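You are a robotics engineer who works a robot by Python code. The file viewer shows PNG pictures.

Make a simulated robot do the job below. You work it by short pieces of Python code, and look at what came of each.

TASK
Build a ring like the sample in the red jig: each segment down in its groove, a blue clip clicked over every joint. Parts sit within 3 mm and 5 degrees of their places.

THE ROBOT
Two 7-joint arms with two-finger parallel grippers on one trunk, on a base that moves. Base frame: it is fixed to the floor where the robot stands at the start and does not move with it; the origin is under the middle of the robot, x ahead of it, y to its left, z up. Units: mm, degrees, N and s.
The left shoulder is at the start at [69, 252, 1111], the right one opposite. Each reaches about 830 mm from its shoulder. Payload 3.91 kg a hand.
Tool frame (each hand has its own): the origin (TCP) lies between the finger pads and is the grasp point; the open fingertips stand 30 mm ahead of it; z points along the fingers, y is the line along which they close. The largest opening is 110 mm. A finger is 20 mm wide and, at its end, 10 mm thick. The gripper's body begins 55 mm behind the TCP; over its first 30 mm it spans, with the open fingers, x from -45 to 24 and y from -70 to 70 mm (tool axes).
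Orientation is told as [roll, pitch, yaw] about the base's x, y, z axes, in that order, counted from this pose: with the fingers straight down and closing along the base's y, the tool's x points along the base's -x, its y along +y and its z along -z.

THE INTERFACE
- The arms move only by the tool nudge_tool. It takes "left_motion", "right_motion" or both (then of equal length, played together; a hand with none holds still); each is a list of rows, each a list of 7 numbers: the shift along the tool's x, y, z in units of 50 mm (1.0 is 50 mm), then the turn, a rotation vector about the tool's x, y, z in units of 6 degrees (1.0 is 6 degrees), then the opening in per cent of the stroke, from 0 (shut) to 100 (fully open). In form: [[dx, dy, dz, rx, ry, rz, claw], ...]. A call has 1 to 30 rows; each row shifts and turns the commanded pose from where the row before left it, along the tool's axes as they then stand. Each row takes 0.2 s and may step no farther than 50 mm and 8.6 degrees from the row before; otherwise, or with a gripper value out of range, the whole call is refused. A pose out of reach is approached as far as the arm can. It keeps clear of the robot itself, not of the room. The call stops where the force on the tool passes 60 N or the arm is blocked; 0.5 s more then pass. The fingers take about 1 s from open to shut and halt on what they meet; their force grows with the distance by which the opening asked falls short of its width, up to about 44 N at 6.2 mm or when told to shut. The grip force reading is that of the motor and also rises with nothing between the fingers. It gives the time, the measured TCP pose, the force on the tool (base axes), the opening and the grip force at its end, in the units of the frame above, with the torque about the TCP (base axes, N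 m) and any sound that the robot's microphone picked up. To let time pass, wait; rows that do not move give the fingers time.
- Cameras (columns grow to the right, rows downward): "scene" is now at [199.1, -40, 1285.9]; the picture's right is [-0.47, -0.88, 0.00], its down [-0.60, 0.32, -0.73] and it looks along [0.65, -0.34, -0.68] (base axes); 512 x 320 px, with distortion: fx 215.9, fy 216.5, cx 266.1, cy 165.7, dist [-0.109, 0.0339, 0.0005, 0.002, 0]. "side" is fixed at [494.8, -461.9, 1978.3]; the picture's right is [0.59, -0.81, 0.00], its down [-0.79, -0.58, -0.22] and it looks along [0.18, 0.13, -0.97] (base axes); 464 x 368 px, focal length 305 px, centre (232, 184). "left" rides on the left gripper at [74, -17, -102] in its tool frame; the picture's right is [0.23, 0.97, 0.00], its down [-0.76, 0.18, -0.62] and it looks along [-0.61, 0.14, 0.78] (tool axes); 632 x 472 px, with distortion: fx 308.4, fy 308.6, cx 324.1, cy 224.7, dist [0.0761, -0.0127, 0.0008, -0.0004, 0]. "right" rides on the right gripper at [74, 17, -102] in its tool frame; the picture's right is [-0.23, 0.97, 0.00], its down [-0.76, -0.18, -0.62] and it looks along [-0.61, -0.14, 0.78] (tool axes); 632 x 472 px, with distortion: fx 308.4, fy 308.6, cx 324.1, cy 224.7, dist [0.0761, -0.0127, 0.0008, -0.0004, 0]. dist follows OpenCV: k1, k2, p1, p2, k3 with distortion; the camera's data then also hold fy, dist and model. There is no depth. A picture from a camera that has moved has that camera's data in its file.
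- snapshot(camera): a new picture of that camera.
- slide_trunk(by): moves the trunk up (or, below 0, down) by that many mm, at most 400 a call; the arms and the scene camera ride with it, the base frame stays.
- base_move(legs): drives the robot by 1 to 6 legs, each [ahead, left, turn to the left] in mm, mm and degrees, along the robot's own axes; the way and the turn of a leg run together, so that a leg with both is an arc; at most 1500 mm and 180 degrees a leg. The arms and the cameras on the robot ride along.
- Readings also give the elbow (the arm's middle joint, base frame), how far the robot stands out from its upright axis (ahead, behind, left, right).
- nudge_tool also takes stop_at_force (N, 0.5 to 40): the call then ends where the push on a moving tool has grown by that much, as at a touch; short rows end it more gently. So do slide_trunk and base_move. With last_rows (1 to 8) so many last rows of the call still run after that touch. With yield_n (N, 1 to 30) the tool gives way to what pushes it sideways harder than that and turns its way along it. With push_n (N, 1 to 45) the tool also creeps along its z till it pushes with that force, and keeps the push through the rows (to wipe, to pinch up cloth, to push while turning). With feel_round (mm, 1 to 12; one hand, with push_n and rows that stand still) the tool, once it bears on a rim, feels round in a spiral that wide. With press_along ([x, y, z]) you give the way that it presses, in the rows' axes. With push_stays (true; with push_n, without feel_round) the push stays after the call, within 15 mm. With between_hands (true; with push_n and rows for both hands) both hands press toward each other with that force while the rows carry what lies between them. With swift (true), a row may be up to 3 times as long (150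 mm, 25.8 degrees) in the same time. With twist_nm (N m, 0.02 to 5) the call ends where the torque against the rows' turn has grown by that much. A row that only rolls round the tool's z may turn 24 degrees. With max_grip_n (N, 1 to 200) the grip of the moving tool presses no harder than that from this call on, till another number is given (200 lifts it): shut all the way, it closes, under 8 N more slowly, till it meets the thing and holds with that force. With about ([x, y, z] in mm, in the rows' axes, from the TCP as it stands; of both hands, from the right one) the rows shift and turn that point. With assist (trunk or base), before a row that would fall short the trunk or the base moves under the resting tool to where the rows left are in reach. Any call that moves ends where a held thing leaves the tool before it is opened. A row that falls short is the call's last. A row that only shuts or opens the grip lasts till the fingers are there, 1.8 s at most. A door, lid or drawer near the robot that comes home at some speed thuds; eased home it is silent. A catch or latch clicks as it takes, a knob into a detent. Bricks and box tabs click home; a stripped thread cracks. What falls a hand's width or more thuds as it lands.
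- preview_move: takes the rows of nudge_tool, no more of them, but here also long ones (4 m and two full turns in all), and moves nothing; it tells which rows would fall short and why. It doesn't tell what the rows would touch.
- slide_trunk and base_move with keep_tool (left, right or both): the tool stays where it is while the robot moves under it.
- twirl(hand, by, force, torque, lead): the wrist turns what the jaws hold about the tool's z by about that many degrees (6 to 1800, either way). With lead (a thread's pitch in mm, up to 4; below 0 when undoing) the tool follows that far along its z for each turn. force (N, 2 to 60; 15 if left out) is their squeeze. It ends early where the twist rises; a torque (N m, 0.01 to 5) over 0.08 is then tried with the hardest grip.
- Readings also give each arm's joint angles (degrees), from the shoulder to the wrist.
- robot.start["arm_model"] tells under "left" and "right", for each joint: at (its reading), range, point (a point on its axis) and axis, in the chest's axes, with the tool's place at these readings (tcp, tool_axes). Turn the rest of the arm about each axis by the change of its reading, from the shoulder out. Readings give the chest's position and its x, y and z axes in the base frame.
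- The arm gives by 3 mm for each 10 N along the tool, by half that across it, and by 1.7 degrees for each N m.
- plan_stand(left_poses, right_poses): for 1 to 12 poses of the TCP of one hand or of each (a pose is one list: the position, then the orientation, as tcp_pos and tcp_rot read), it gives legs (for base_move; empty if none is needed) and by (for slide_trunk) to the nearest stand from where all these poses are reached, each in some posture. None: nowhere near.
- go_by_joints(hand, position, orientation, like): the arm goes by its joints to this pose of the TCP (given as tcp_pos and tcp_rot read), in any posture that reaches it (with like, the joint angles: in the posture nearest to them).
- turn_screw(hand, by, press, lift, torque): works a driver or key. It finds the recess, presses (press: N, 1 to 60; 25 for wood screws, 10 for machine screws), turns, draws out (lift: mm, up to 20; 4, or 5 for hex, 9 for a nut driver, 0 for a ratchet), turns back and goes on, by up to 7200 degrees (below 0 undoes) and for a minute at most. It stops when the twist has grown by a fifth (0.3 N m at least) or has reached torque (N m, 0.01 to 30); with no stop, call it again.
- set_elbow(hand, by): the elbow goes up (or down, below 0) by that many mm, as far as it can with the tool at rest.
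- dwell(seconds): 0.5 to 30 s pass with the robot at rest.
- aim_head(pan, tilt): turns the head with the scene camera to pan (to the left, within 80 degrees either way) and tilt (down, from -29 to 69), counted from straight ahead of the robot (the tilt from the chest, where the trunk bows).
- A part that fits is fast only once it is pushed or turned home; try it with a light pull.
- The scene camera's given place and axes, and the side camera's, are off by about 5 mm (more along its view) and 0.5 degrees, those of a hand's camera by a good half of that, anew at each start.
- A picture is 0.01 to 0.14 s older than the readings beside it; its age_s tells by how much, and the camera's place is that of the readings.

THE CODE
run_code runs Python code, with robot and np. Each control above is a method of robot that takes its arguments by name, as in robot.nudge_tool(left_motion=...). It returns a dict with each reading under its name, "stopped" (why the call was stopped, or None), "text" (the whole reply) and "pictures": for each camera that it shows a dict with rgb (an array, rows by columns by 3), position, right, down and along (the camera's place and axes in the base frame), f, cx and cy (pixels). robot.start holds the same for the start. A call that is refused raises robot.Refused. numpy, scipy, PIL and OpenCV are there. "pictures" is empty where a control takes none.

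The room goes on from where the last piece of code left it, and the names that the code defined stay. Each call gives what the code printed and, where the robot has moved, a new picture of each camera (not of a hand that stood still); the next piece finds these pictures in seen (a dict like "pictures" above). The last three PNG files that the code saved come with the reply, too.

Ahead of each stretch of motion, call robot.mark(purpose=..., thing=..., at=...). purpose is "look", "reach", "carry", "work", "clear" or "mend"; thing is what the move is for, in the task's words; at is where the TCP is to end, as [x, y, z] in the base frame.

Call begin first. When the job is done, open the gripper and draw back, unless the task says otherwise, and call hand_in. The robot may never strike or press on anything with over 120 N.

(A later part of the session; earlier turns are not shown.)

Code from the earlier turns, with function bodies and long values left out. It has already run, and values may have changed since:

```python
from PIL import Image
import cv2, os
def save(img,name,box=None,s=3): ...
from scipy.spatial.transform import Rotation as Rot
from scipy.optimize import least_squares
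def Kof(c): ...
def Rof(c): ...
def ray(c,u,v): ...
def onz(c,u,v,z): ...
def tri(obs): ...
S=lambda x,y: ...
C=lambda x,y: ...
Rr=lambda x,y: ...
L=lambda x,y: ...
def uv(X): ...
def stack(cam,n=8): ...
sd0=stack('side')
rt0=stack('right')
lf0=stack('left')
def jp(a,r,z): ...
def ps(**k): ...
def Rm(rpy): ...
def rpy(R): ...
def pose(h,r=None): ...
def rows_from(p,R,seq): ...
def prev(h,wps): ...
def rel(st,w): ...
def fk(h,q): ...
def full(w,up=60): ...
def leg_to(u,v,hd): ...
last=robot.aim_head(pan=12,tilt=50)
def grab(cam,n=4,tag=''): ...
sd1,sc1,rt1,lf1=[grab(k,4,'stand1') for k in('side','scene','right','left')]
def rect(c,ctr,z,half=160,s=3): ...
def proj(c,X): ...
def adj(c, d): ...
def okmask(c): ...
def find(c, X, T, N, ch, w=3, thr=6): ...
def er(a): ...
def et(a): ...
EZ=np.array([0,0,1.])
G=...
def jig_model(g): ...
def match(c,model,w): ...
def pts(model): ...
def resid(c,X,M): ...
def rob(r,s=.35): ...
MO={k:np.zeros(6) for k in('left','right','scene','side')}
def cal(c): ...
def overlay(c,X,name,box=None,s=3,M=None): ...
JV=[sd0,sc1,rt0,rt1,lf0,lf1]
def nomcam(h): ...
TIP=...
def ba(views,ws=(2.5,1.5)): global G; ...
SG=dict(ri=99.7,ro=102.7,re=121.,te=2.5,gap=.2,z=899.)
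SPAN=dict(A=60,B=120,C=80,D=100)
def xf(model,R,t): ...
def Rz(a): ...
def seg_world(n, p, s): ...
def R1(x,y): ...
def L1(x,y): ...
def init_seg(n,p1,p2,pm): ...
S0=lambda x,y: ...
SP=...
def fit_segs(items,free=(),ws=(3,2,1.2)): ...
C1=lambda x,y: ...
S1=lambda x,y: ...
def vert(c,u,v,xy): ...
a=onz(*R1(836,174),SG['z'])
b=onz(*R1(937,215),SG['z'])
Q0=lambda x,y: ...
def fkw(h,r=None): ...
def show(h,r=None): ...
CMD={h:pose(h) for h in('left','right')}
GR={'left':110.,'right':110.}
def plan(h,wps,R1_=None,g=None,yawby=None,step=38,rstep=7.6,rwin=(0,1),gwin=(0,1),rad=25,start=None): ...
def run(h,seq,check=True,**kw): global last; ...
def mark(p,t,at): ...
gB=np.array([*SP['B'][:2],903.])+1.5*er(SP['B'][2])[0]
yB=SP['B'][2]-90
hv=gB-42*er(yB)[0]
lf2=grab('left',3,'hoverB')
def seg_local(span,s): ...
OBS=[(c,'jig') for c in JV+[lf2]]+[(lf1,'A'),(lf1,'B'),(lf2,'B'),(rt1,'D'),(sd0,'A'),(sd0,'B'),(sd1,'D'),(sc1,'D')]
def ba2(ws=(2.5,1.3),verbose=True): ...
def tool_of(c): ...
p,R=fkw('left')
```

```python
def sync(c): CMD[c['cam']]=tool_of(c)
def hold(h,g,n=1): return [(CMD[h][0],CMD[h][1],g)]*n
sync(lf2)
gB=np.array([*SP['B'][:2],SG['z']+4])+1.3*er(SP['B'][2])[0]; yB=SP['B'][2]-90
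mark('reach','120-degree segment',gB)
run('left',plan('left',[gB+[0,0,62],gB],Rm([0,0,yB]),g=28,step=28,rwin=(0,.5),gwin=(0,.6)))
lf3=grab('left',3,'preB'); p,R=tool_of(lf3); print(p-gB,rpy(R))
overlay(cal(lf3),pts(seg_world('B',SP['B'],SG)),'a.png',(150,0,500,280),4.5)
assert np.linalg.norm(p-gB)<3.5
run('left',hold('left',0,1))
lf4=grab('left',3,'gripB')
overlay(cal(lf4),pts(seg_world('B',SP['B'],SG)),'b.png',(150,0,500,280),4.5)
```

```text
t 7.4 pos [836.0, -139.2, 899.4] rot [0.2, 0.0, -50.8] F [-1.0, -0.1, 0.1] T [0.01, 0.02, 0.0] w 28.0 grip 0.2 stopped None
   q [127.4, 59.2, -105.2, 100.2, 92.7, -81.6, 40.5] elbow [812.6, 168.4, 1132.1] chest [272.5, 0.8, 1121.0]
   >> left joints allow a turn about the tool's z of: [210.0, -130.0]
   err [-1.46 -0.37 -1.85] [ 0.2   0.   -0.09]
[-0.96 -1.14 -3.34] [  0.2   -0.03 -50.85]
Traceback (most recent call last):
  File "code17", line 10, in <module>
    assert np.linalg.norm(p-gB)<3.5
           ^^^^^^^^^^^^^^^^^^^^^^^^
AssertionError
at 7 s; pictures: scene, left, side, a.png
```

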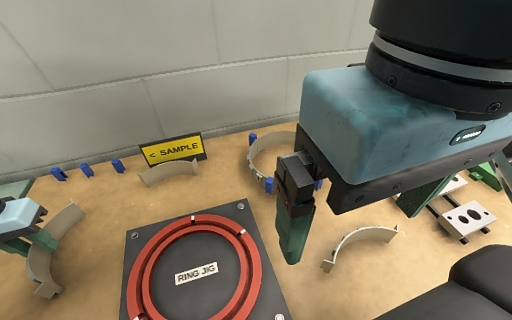

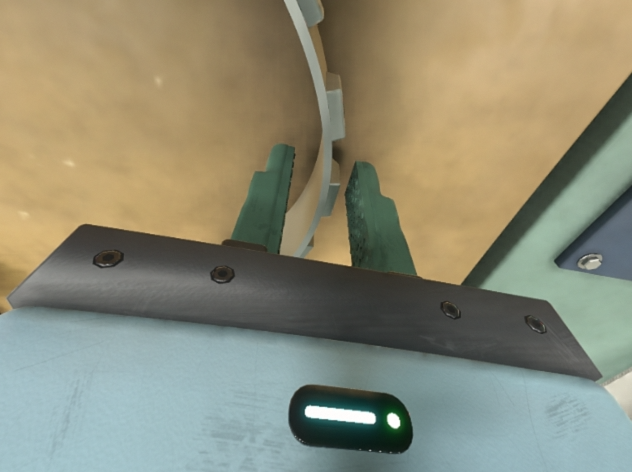

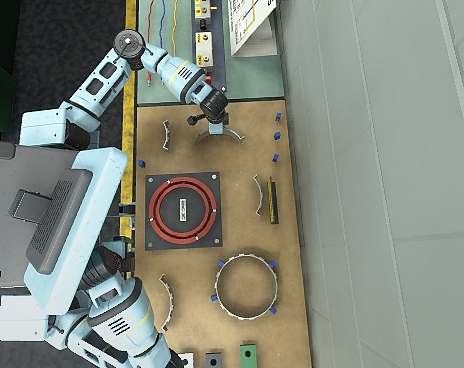

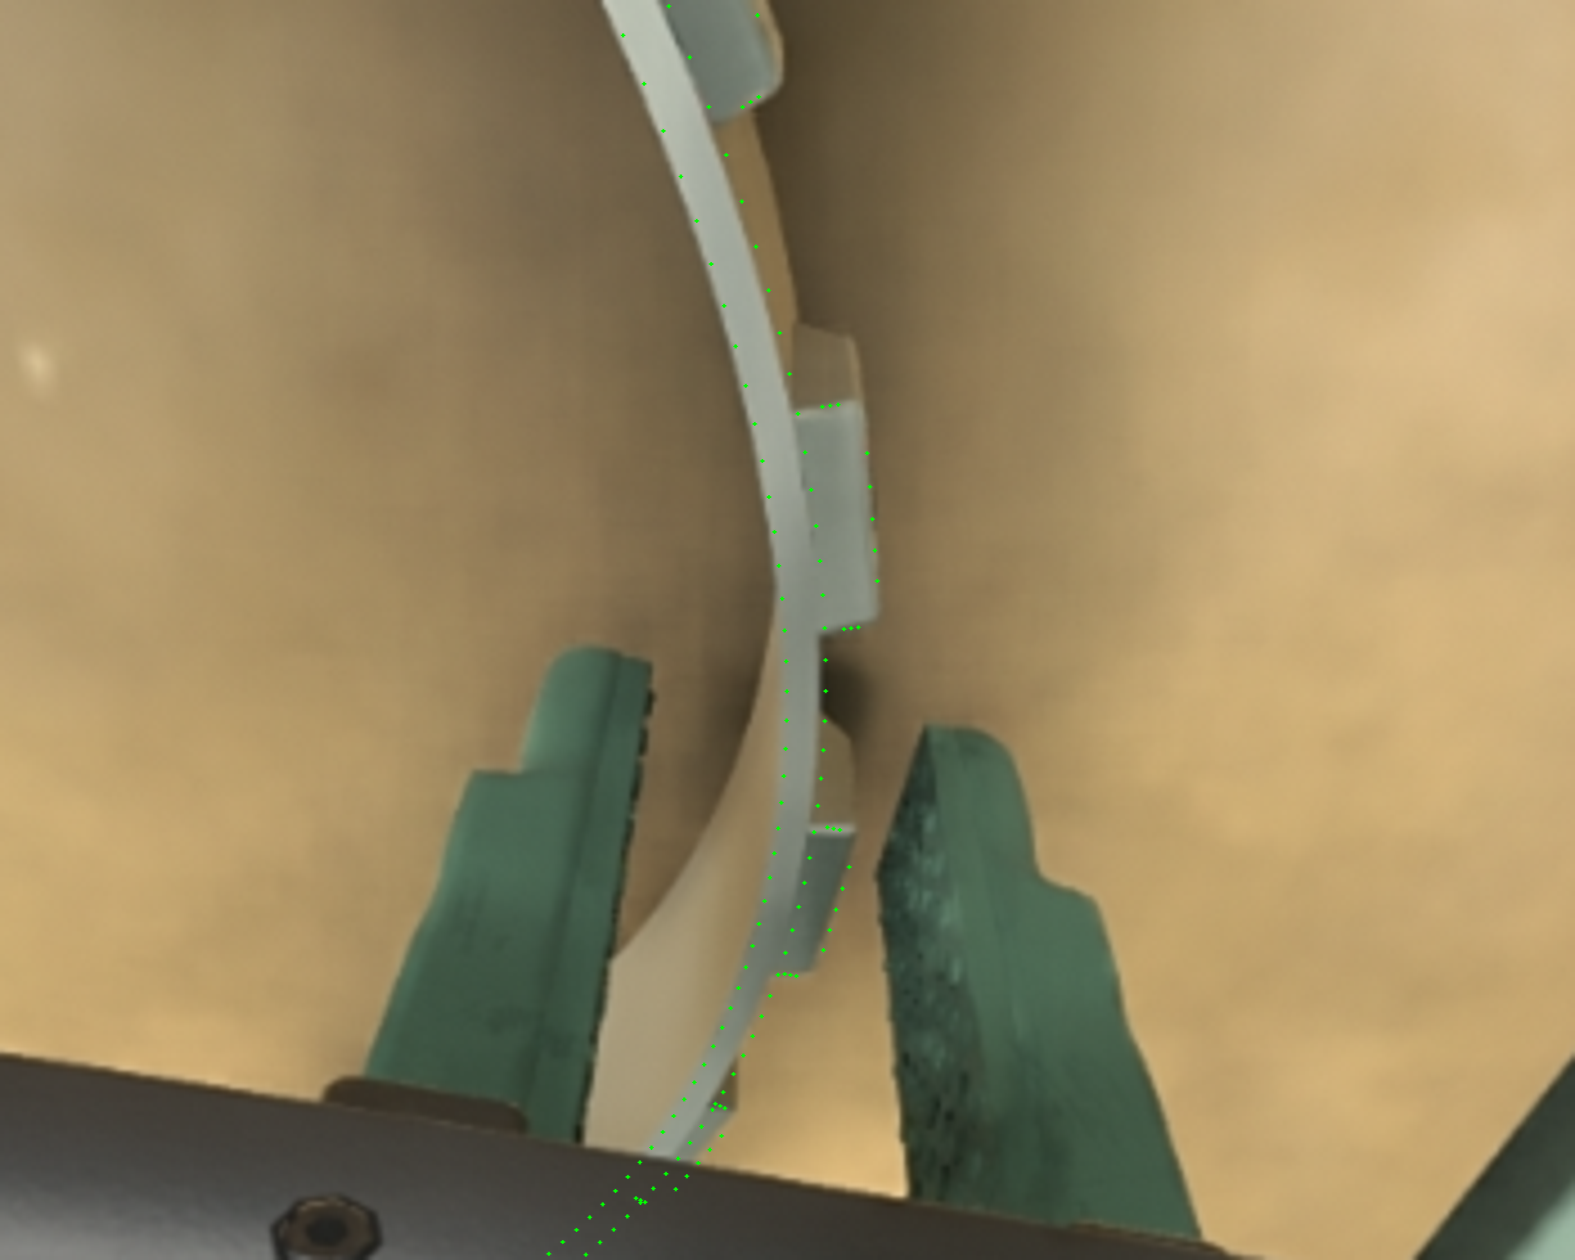

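```python
ps_,Rs_=tool_of(lf2); pc,Rc=hv,Rm([0,0,-50.67])
pt,Rt_=CMD['left']; CMD['left']=(pc+Rc@Rs_.T@(pt-ps_),Rc@Rs_.T@Rt_); print(CMD['left'][0],rpy(CMD['left'][1]))
run('left',hold('left',0,1))
lf4=grab('left',3,'gripB')
OBS.append((lf3,'B')); ba2((5,3,1.5),False); print(lf3['d'],tool_of(lf3)[0])
overlay(cal(lf3),pts(seg_world('B',SP['B'],SG)),'a.png',(220,0,440,280),5)
overlay(cal(lf4),pts(seg_world('B',SP['B'],SG)),'b.png',(220,0,440,280),5)
```

```text
[ 837.82 -138.32  899.16] [  0.39  -0.11 -50.57]
t 8.2 pos [837.2, -140.3, 901.4] rot [0.3, -0.1, -50.9] F [0.5, -1.3, 1.3] T [0.09, 0.04, 0.0] w 8.5 grip 43.6 stopped None
   q [127.5, 59.1, -105.1, 100.1, 92.8, -81.7, 40.4] elbow [810.9, 163.0, 1132.8] chest [272.4, 0.8, 1121.0]
   >> left_mean force: [0.29, 0.1, 0.13]
   >> right_mean force: [-0.32, 0.14, -0.01]
   >> left joints allow a turn about the tool's z of: [210.0, -130.0]
   err [-0.62 -1.98  2.24] [-0.09  0.01 -0.33]
{'cx': 514.4, 'cy': -222.55, 'zt': 872.78, 'r1': 84.57, 'r2': 96.15, 'r3': 106.71, 'r4': 122.95, 'a0': 64.42, 'mw': 3.27, 'm1': 111.51, 'm2': 122.69, 'mz': 0.19, 'zp': 860.55, 'py': 39.42, 'lw': 40.23, 'lh': 10.21, 'ph': 138.92, 'fw': 9.59, 'fz': 29.98, 'fy': 55.12}
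{'ri': 99.93, 'ro': 103.1, 're': 119.75, 'te': 2.6, 'gap': 0.23, 'z': 896.95, 'pw': 8.77, 'pr': 107.53, 'pd': 4.84, 'pp': 20.02}
{'A': array([702.68,  -3.1 , -50.7 ]), 'B': array([ 836.45, -139.93,   39.21]), 'C': array([ 723.07, -422.54,  -50.48]), 'D': array([ 247.02, -391.38,  -47.89])}
left [ 1.67  3.1  -1.8  -0.16 -0.07 -0.13] +- [0.28 0.42 0.81 0.1  0.08 0.07]
right [-2.28 -1.41  4.96 -0.21  0.26 -0.01] +- [0.25 0.39 0.77 0.08 0.08 0.07]
[ 0.22  0.14 -0.34  0.    0.04 -0.04] [ 836.6  -139.65  898.25]
at 8 s; pictures: scene, left, side, a.png, b.png
```

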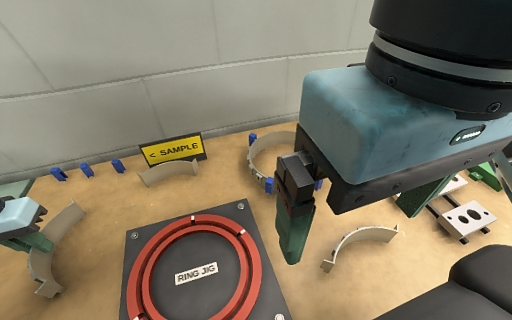

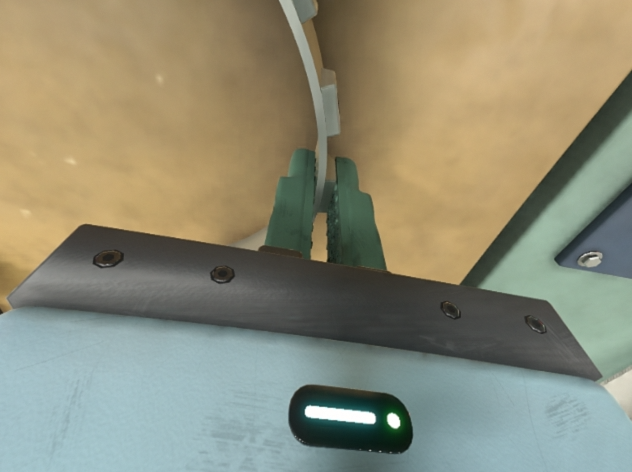

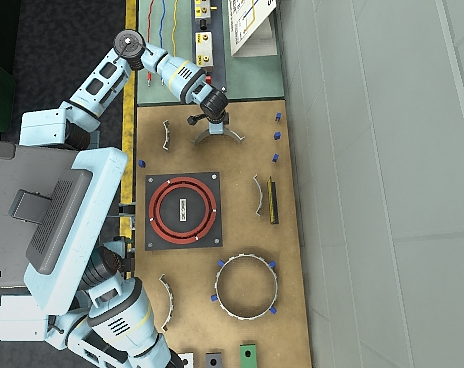

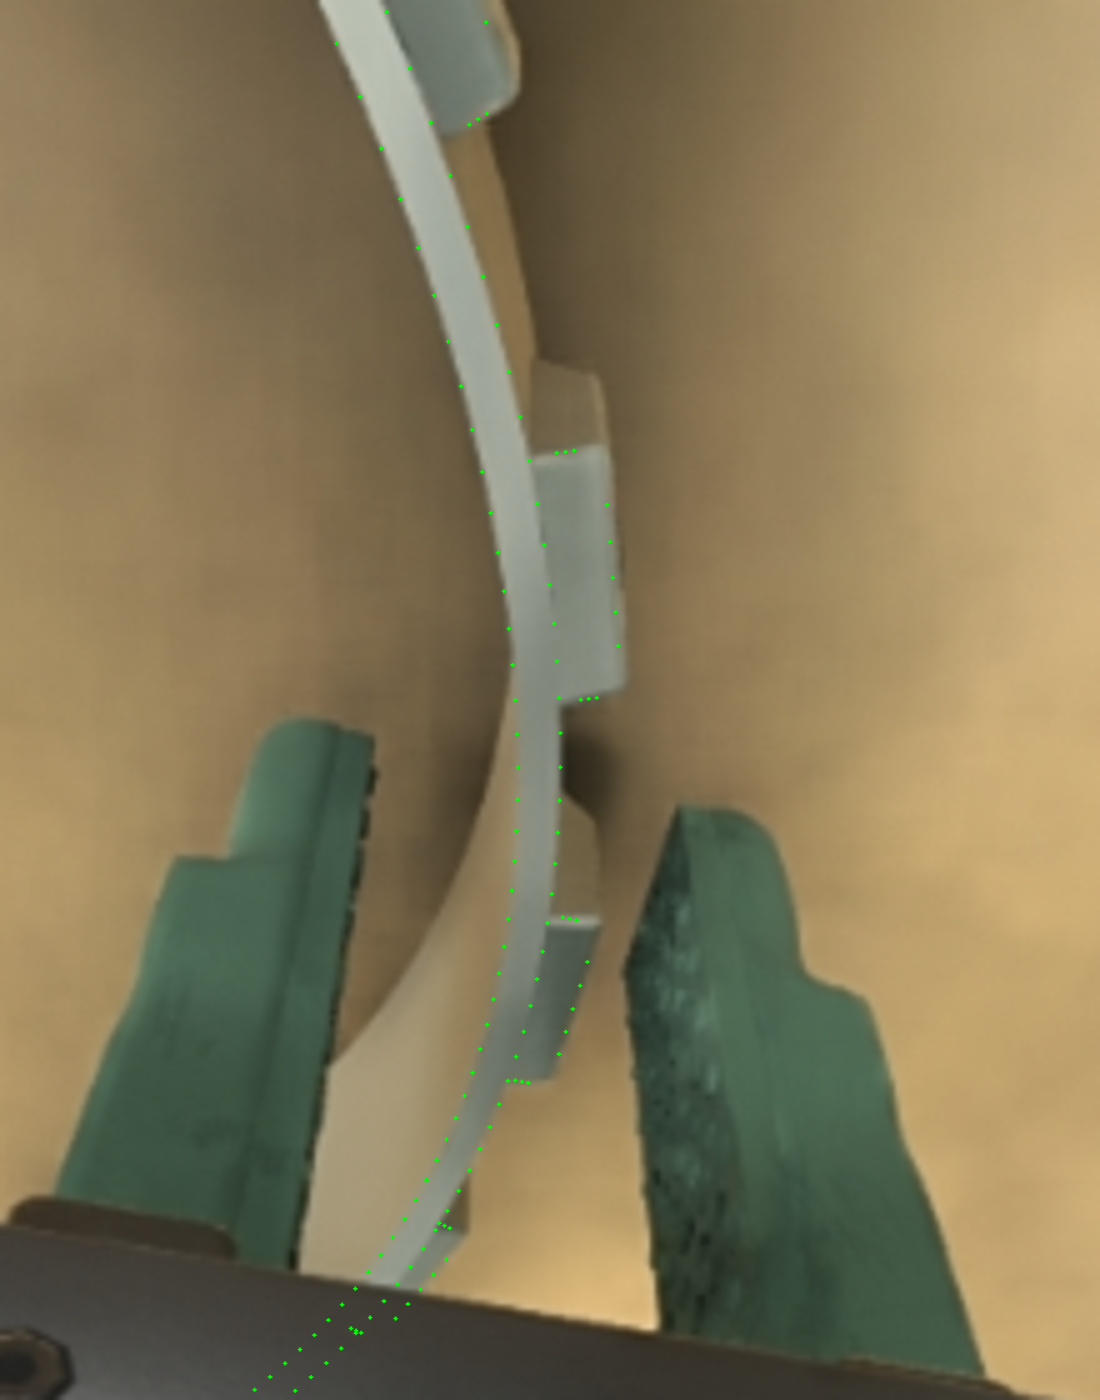

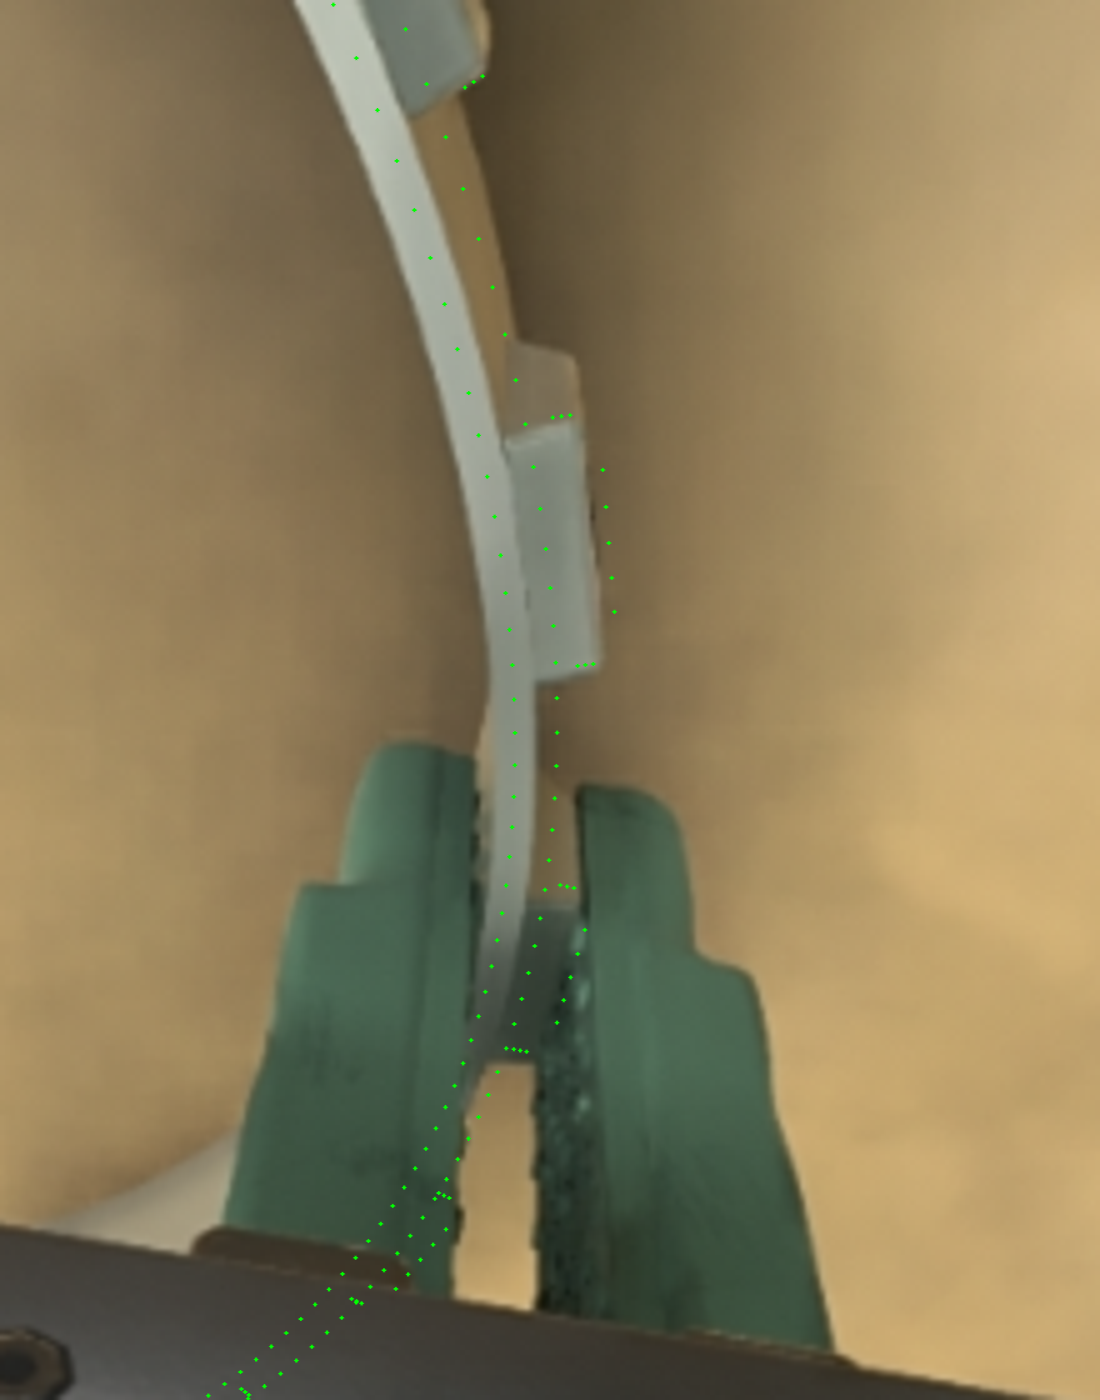

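```python
def segm(n): return xf(seg_local(SPAN[n],SG),np.eye(3),np.array([-101.2,0,0]))
def toolcam(c):
    n=adj(nomcam(c['cam']),MO[c['cam']]); n['rgb']=c['rgb']; n['ok']=okmask(c); return n
def okmask(c):
    if 'ok' in c: return c['ok']
    im=c['rgb'].astype(int); H,W=im.shape[:2]; m=np.zeros((H,W),np.uint8)
    m[(im[...,1]>im[...,0]*1.27+2)&(im[...,1]>im[...,2])]=1
    m=cv2.morphologyEx(m,cv2.MORPH_OPEN,np.ones((5,5),np.uint8))
    if c['cam']=='left': cv2.fillPoly(m,[np.array([[0,300],[80,222],[545,295],[631,380],[631,471],[0,471]])],1)
    if c['cam']=='right': cv2.fillPoly(m,[np.array([[0,420],[75,322],[605,245],[631,280],[631,471],[0,471]])],1)
    if c['cam']=='side': m[:]=0
    m=cv2.dilate(m,np.ones((7,7),np.uint8)); m[:4]=1;m[-4:]=1;m[:,:4]=1;m[:,-4:]=1
    c['ok']=m==0; return c['ok']
def fit_pose(cam,model,R,t,sig,ws=(7,4,2,1.2),R_init=None,t_init=None):
    x=np.zeros(6)
    if R_init is not None: x=np.r_[t_init-t,Rot.from_matrix(R_init@R.T).as_rotvec(degrees=True)]
    T=lambda x:(Rot.from_rotvec(x[3:],degrees=True).as_matrix()@R,t+x[:3]); X0=pts(model)
    for w in ws:
        M=match(cam,xf(model,*T(x)),w)
        def f(x):
            Rr_,tt=T(x); return np.r_[.6*rob(resid(cam,X0@Rr_.T+tt,M),max(w/4,.35)),x/np.array(sig)]
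        s=least_squares(f,x); x=s.x
    Rr_,tt=T(x); e=resid(cam,X0@Rr_.T+tt,M)
    print('fit',x,'+-',np.sqrt(np.diag(np.linalg.inv(s.jac.T@s.jac))),'n',len(e),'med',np.median(np.abs(e)).round(2))
    return Rr_,tt
def inhand0(n,c):
    p,R=tool_of(c); return R.T@Rz(SP[n][2]),R.T@(np.array([*SP[n][:2],SG['z']])-p)
for c in(lf3,lf4): c.pop('ok',None); okmask(c)
ba2((3,1.5),False)
print(inhand0('B',lf3)[1],inhand0('B',lf4)[1],tool_of(lf4)[0])
Ri,ti=inhand0('B',lf3); ti[1]=-2.3
IH=fit_pose(toolcam(lf4),segm('B'),Ri,ti,[1,.7,.7,.4,.2,1]); print(IH[1])
overlay(toolcam(lf4),pts(xf(segm('B'),*IH)),'a.png',(220,0,440,280),4)
# height from the inner bottom edge
for c in(lf1,lf2,lf3):
    a=np.arange(-57,58,1.5); ctr=np.array([*SP['B'][:2],0])-101.2*er(SP['B'][2])[0]
    X=np.vstack([ctr+100*er(a+SP['B'][2])+EZ*(SG['z']-48)]); 
    if c is lf1: i1=overlay(cal(c),X,None,(420,120,520,270),6)
    if c is lf2: i2=overlay(cal(c),X,None,(230,100,330,250),6)
    if c is lf3: i3=overlay(cal(c),X,None,(260,100,360,250),6)
Image.fromarray(np.hstack([i1,i2,i3])).save('b.png')
```

```text
{'cx': 514.38, 'cy': -222.58, 'zt': 872.74, 'r1': 84.57, 'r2': 96.13, 'r3': 106.71, 'r4': 122.96, 'a0': 64.42, 'mw': 3.27, 'm1': 111.51, 'm2': 122.7, 'mz': 0.19, 'zp': 860.5, 'py': 39.42, 'lw': 40.24, 'lh': 10.21, 'ph': 138.93, 'fw': 9.59, 'fz': 29.98, 'fy': 55.11}
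{'ri': 99.94, 'ro': 103.11, 're': 119.76, 'te': 2.6, 'gap': 0.23, 'z': 896.83, 'pw': 8.79, 'pr': 107.55, 'pd': 4.92, 'pp': 20.01}
{'A': array([702.73,  -3.07, -50.7 ]), 'B': array([ 836.51, -139.94,   39.21]), 'C': array([ 723.07, -422.54,  -50.48]), 'D': array([ 246.98, -391.44,  -47.9 ])}
left [ 1.69  3.11 -1.79 -0.16 -0.08 -0.13] +- [0.28 0.42 0.81 0.1  0.08 0.07]
right [-2.28 -1.41  4.98 -0.21  0.26 -0.  ] +- [0.25 0.39 0.77 0.08 0.08 0.07]
[-0.18 -0.26  1.56] [ 1.28 -0.79  4.09] [ 837.91 -140.44  900.93]
fit [ 0.88  0.02  0.52 -0.02 -0.01 -0.22] +- [0.14 0.09 0.47 0.4  0.2  0.12] n 53 med 0.14
[ 0.7  -2.28  2.08]
at 8 s; pictures: a.png, b.png
```

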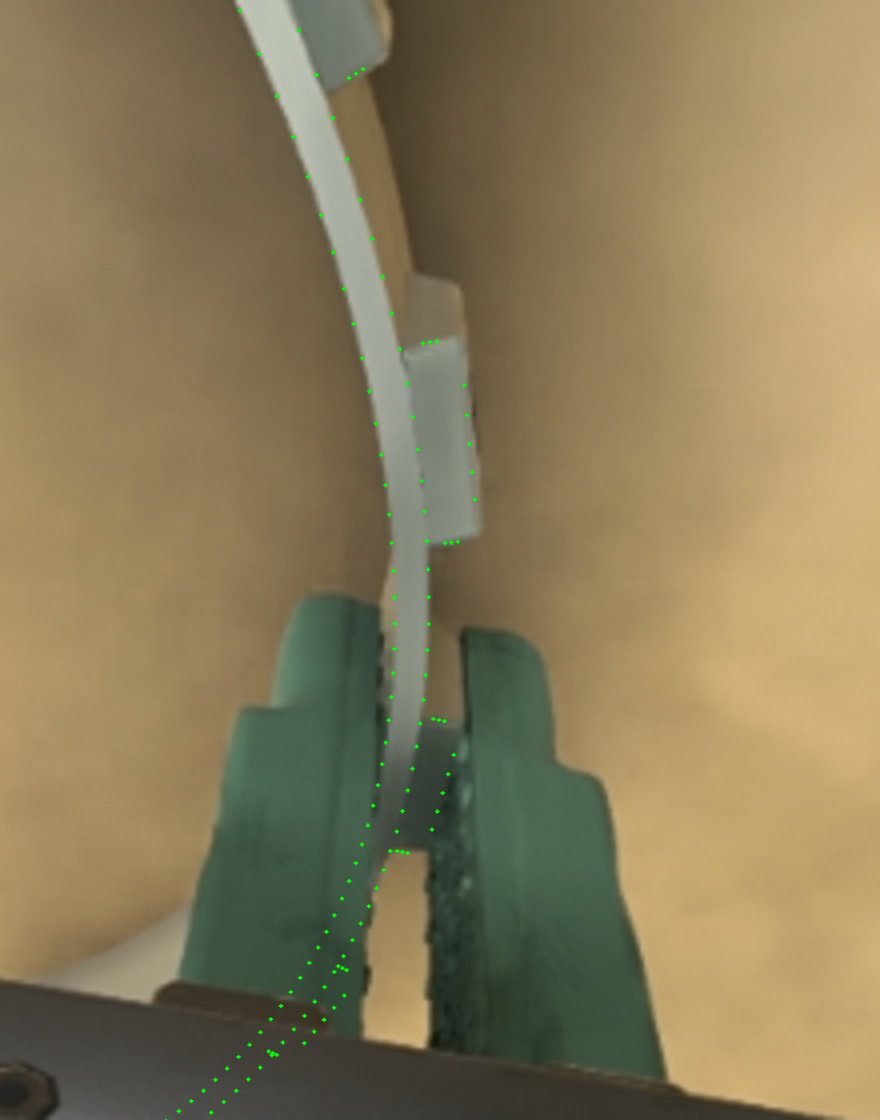

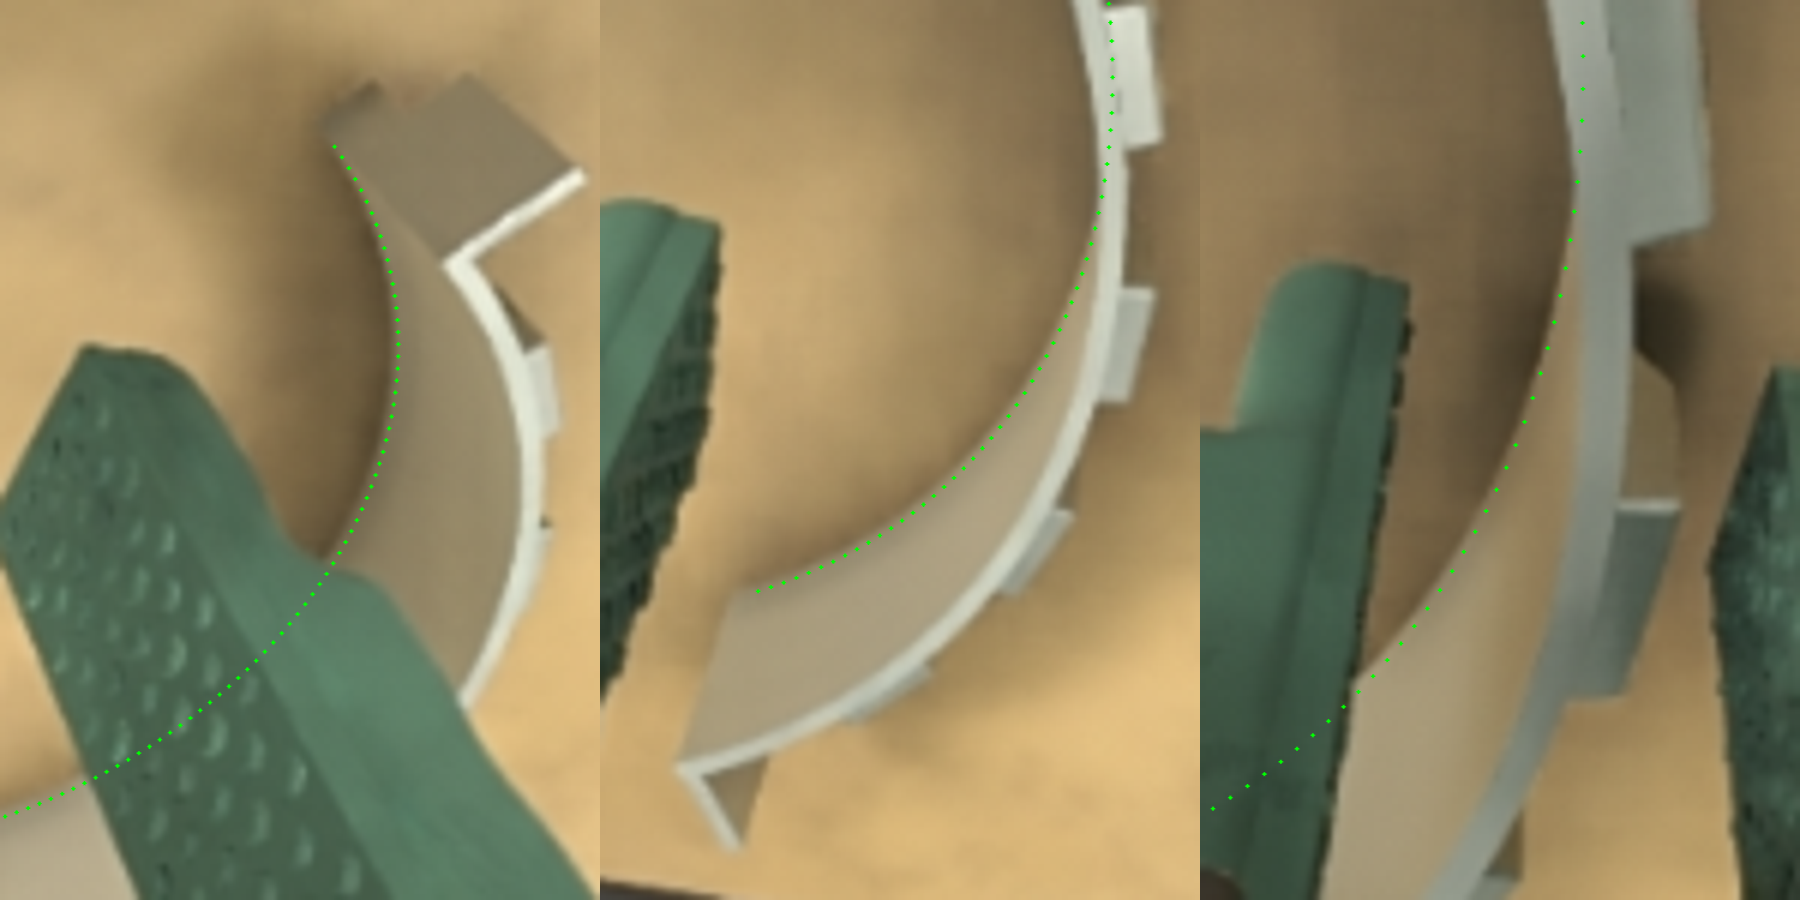

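```python
HS=48.6
MID=dict(C=40,D=130,A=210,B=300)
def seg_target(n,dz=0,out=0):
    a=G['a0']+MID[n]; return Rz(a),np.array([G['cx'],G['cy'],G['zp']+HS+dz])+(101.2+out)*er(a)[0]
def tool_for(W,IH):
    R=W[0]@IH[0].T; return W[1]-R@IH[1],R
def localize(c,ws=(6,4,2,1.2)):
    c['d']=np.zeros(6); X=pts(jig_model(G)); okmask(c)
    for w in ws:
        M=match(cal(c),jig_model(G),w)
        f=lambda d:np.r_[.6*rob(resid(adj(c,MO[c['cam']]+d),X,M),max(w/4,.3)),d/np.array([1]*3+[.12]*3)]
        s=least_squares(f,c['d']); c['d']=s.x
    e=resid(cal(c),X,M); print('loc',c['d'],len(e),np.median(np.abs(e)).round(2)); return M
def seg_err(n,c,IH):
    p,R=tool_of(c); Rw,tw=R@IH[0],p+R@IH[1]; Rt_,tt=seg_target(n)
    print('mid err (out,tan,up)',Rt_.T@(tw-tt),'rot',Rot.from_matrix(Rt_.T@Rw).as_rotvec(degrees=True))
    for b in(-SPAN[n]/2,0,SPAN[n]/2):
        l=101.5*er(b)[0]-[101.2,0,HS]; e=(Rw@l+tw)-(Rt_@l+tt); a=G['a0']+MID[n]+b
        print('  bottom at',b,'rad %.2f tan %.2f up %.2f'%(e@er(a)[0],e@et(a)[0],e[2]))
pT,RT=tool_for(seg_target('B'),IH); print(pT,rpy(RT))
mark('carry','120-degree segment',pT)
p0=CMD['left'][0]
run('left',plan('left',[p0+[0,0,55],pT+[0,0,45],pT+[0,0,18]],RT,step=32,rwin=(.12,.85)))
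lf5=grab('left',3,'overB')
M=localize(lf5)
IH2=fit_pose(toolcam(lf5),segm('B'),*IH,[.3,.3,.3,.3,.3,.3],ws=(2,1.2))
seg_err('B',lf5,IH2)
p,R=tool_of(lf5)
overlay(cal(lf5),np.vstack([pts(jig_model(G)),pts(xf(segm('B'),R@IH2[0],p+R@IH2[1]))]),'a.png',(0,0,560,290),3.3)
```

```text
[ 617.6  -215.31  911.19] [  0.19  -0.02 -85.81]
t 10.8 pos [618.5, -214.7, 929.9] rot [0.5, -0.2, -86.1] F [-0.6, -0.2, -3.2] T [-0.03, -0.06, 0.01] w 8.5 grip 44.3 stopped None
   q [129.3, 36.2, -100.6, 116.7, 95.2, -82.5, 44.5] elbow [792.2, 37.6, 1157.3] chest [273.8, 2.8, 1122.4]
   >> left joints allow a turn about the tool's z of: [210.0, -130.0]
   err [0.9  0.61 0.71] [ 0.31 -0.18 -0.29]
loc [-0.84  0.58 -1.12 -0.02  0.03  0.11] 146 0.22
fit [-0.13  0.06 -0.03 -0.02 -0.03 -0.11] +- [0.12 0.08 0.26 0.3  0.29 0.11] n 55 med 0.14
mid err (out,tan,up) [ 0.74 -1.29 19.8 ] rot [-0.17 -0.3  -0.04]
  bottom at -60.0 rad 1.67 tan 0.11 up 19.79
  bottom at 0 rad 1.00 tan -1.43 up 19.80
  bottom at 60.0 rad -0.67 tan -1.62 up 19.28
at 11 s; pictures: scene, left, side, a.png
```

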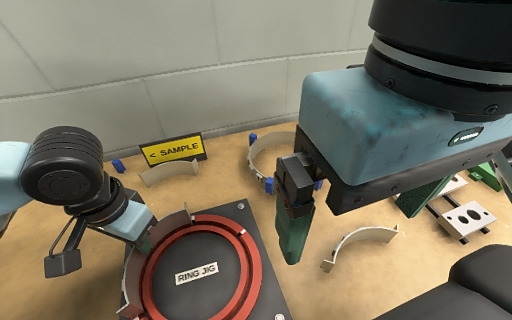

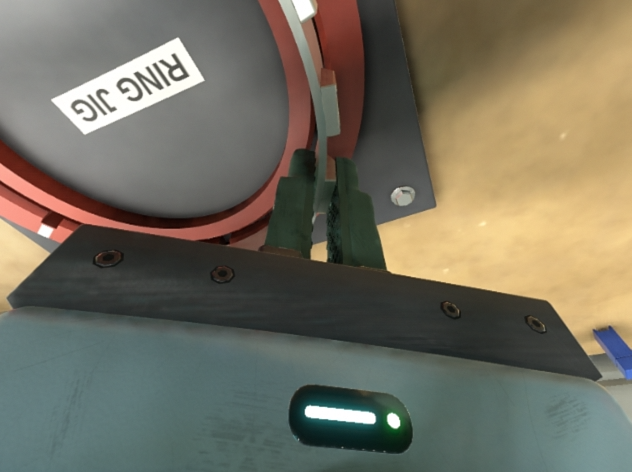

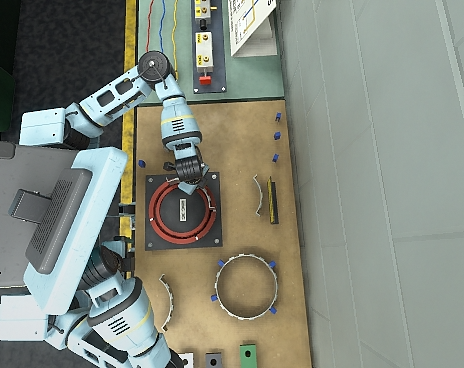

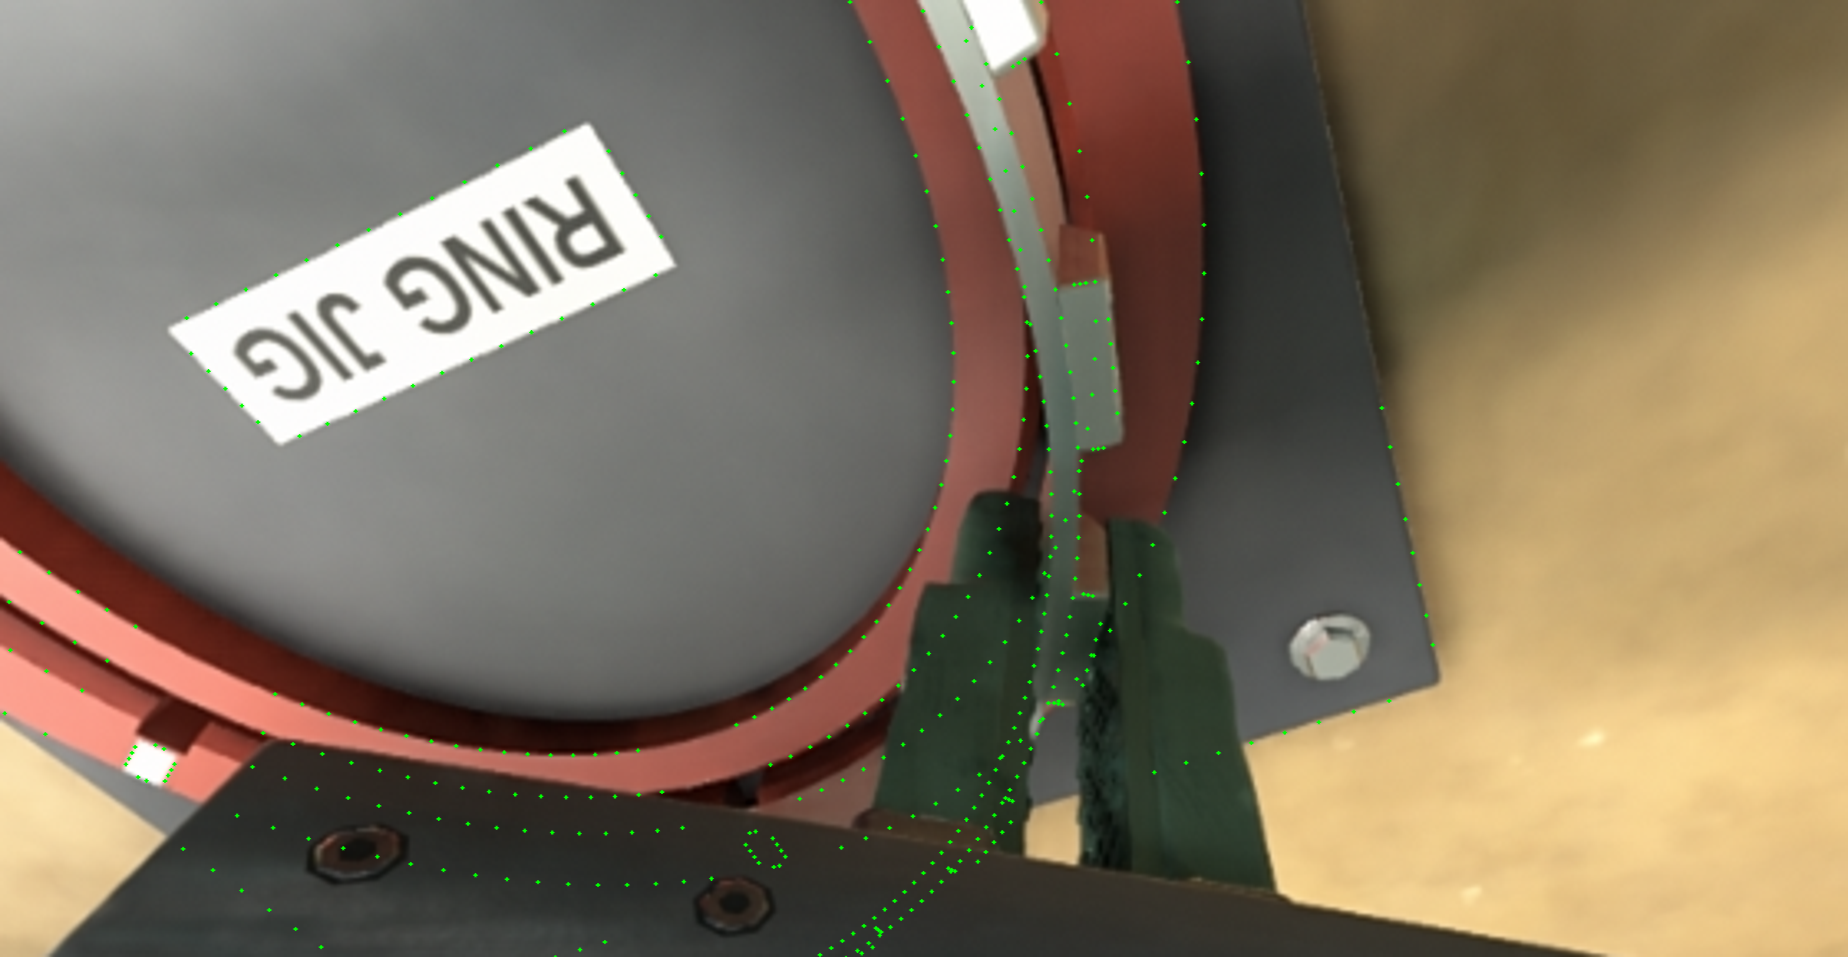

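```python
import inspect
DSIG=np.array([.9]*3+[.1]*3)
def ba2(ws=(2.5,1.3),verbose=False):
    views=[]; [views.append(c) for c,_ in OBS if not any(c is v for v in views)]
    for c in views: okmask(c); c.setdefault('d',np.zeros(6))
    segs=sorted({n for _,n in OBS if n!='jig'}); gk=list(G);sk=list(SG)
    for w in ws:
        blocks={'G':[G[k] for k in gk],'S':[SG[k] for k in sk],**{n:SP[n] for n in segs},**MO,**{id(c):c['d'] for c in views}}
        sl={};b=0
        for k,v in blocks.items(): sl[k]=np.arange(b,b+len(v));b+=len(v)
        x=np.concatenate([np.array(v,float) for v in blocks.values()]); terms=[];info=[]; E=np.eye(b)*1e-4
        for c,n in OBS:
            hand=c['cam'] in('left','right')
            M=match(cal(c),jig_model(G) if n=='jig' else seg_world(n,SP[n],SG),w if c['cam']!='side' else min(w,1.3))
            if n=='jig': mod=lambda x:pts(jig_model(dict(zip(gk,x[sl['G']]))));mi=sl['G'];wt=.6 if hand else .3;sg=w/4
            else: mod=lambda x,n=n:pts(seg_world(n,x[sl[n]],dict(zip(sk,x[sl['S']]))));mi=np.r_[sl[n],sl['S']];wt=.7 if hand else .25;sg=w/4 if hand else 1.
            terms.append((mod,mi,c,M,wt,sg,n))
        def prior(x):
            g=dict(zip(gk,x[sl['G']])); s=dict(zip(sk,x[sl['S']])); r=[x[sl[id(c)]]/DSIG for c in views]
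            r+=[x[sl[k]]/(np.array([2,2,3,.25,.25,.25])*(1 if k in('left','right') else 2)) for k in MO]
            r.append([(g['mz']-.2)/.5,(g['fw']-10)/.5,(g['fz']-30)/.5,(g['fy']-55)/.3,(s['ri']+s['ro']-g['r2']-g['r3'])/.3,(s['pp']-20)/1,(s['pd']-4)/3])
            for h in TIP: r.append(((proj(adj(nomcam(h),x[sl[h]]),[[a*g['fw'],b*g['fy'],g['fz']] for (a,b),_ in TIP[h]])-[p for _,p in TIP[h]])/.5).ravel())
            return np.concatenate(r)
        for it in range(4):
            r0=prior(x); Jp=np.stack([(prior(x+E[i])-r0)/1e-4 for i in range(b)],1); H=Jp.T@Jp+E; gr=Jp.T@r0; info=[]; ch={}
            for mod,mi,c,M,wt,sg,n in terms:
                if len(M[0])==0: info.append((0,0));continue
                if n not in ch: ch[n]=(mod(x),[mod(x+E[i]) for i in mi])
                dd=x[sl[c['cam']]]+x[sl[id(c)]]; cc=adj(c,dd); X=ch[n][0]; r=resid(cc,X,M)
                Jm=[(resid(cc,Y,M)-r)/1e-4 for Y in ch[n][1]]; Jc=[(resid(adj(c,dd+1e-4*np.eye(6)[i]),X,M)-r)/1e-4 for i in range(6)]
                Jj=np.stack(Jm+Jc+Jc,1); ii=np.r_[mi,sl[c['cam']],sl[id(c)]]; W=(wt/sg)**2/(1+(r/sg)**2)
                H[np.ix_(ii,ii)]+=Jj.T@(Jj*W[:,None]); gr[ii]+=Jj.T@(W*r); info.append((len(r),round(float(np.median(np.abs(r))),2)))
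            x=x-np.linalg.solve(H,gr)
        G.update(zip(gk,x[sl['G']]));SG.update(zip(sk,x[sl['S']]))
        for n in segs: SP[n]=x[sl[n]]
        for k in MO: MO[k]=x[sl[k]]
        for c in views: c['d']=x[sl[id(c)]]
    sd=np.sqrt(np.diag(np.linalg.inv(H)))
    print({k:round(float(v),2) for k,v in G.items()});print({k:round(float(v),2) for k,v in SG.items()});print(SP)
    for h in('left','right'): print(h,MO[h],'+-',sd[sl[h]])
    if verbose:
        for (c,n),i in zip(OBS,info): print(c['cam'],c['tag'],n,i,c['d'])
OBS.append((lf5,'jig')); ba2()
Ri,ti=inhand0('B',lf3); ti[1]=-2.3
IH=fit_pose(toolcam(lf5),segm('B'),Ri,ti,[1,.7,.7,.4,.2,1],ws=(2,1.2),R_init=IH2[0],t_init=IH2[1]); print(IH[1])
seg_err('B',lf5,IH)
def corrected(c,pT,RT):
    # commanded pose that should bring the true tool to pT,RT
    h=c['cam']; p,R=tool_of(c); return CMD[h][0]+(pT-p),RT@R.T@CMD[h][1]
pc,Rc=corrected(lf5,*tool_for(seg_target('B',14),IH)); print(pc-CMD['left'][0],rpy(Rc)-rpy(CMD['left'][1]))
run('left',plan('left',[pc],Rc,step=4))
lf6=grab('left',3,'rimB'); localize(lf6); seg_err('B',lf6,IH)
ctr=np.array([G['cx'],G['cy'],0])
Image.fromarray(np.hstack([rect(cal(lf1),ctr+108*er(G['a0']+240)[0],G['zt'],20,15),rect(cal(lf5),ctr+108*er(G['a0']+180)[0],G['zt'],20,15),rect(cal(rt1),ctr+108*er(G['a0']+80)[0],G['zt'],20,15)])).save('a.png')
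```

```text
{'cx': 514.89, 'cy': -222.92, 'zt': 871.4, 'r1': 84.81, 'r2': 96.26, 'r3': 107.01, 'r4': 123.23, 'a0': 64.4, 'mw': 3.25, 'm1': 111.77, 'm2': 123.03, 'mz': 0.18, 'zp': 859.23, 'py': 39.49, 'lw': 40.23, 'lh': 10.12, 'ph': 139.24, 'fw': 9.59, 'fz': 29.97, 'fy': 55.1}
{'ri': 100.1, 'ro': 103.28, 're': 119.88, 'te': 2.6, 'gap': 0.39, 'z': 896.9, 'pw': 8.79, 'pr': 107.74, 'pd': 4.83, 'pp': 19.99}
{'A': array([702.79,  -3.22, -50.71]), 'B': array([ 836.55, -140.12,   39.27]), 'C': array([ 723.07, -422.54,  -50.48]), 'D': array([ 246.78, -391.33,  -47.88])}
left [ 1.38  3.   -1.75 -0.19  0.01 -0.09] +- [0.26 0.41 0.82 0.09 0.08 0.07]
right [-2.18 -1.4   5.   -0.21  0.23 -0.02] +- [0.28 0.4  0.79 0.09 0.09 0.07]
fit [ 0.93 -0.17 -0.01 -0.04 -0.03 -0.34] +- [0.19 0.09 0.49 0.39 0.2  0.12] n 54 med 0.16
[ 0.6  -2.47  1.95]
mid err (out,tan,up) [ 0.73 -0.81 20.49] rot [-0.17 -0.27  0.07]
  bottom at -60.0 rad 1.41 tan 0.41 up 20.52
  bottom at 0 rad 0.95 tan -0.96 up 20.49
  bottom at 60.0 rad -0.46 tan -1.25 up 20.00
[-0.78  0.75 -6.5 ] [-0.27  0.17 -0.07]
t 11.7 pos [617.0, -214.8, 924.1] rot [0.0, 0.1, -86.0] F [0.6, -1.1, -3.3] T [-0.01, -0.06, 0.04] w 8.5 grip 44.0 stopped None
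   q [128.5, 36.2, -100.9, 116.7, 94.8, -82.0, 44.6] elbow [791.5, 34.2, 1155.0] chest [273.5, 2.6, 1122.4]
   >> left joints allow a turn about the tool's z of: [210.0, -130.0]
   err [ 0.18 -0.24  1.41] [ 0.08 -0.05 -0.13]
loc [-0.39 -0.02 -0.26 -0.01  0.04 -0.02] 139 0.13
mid err (out,tan,up) [-1.08  0.06 14.1 ] rot [0.18 0.08 0.07]
  bottom at -60.0 rad -0.64 tan -0.82 up 13.90
  bottom at 0 rad -1.15 tan 0.21 up 14.10
  bottom at 60.0 rad -0.50 tan 1.16 up 14.45
at 12 s; pictures: scene, left, side, a.png
```

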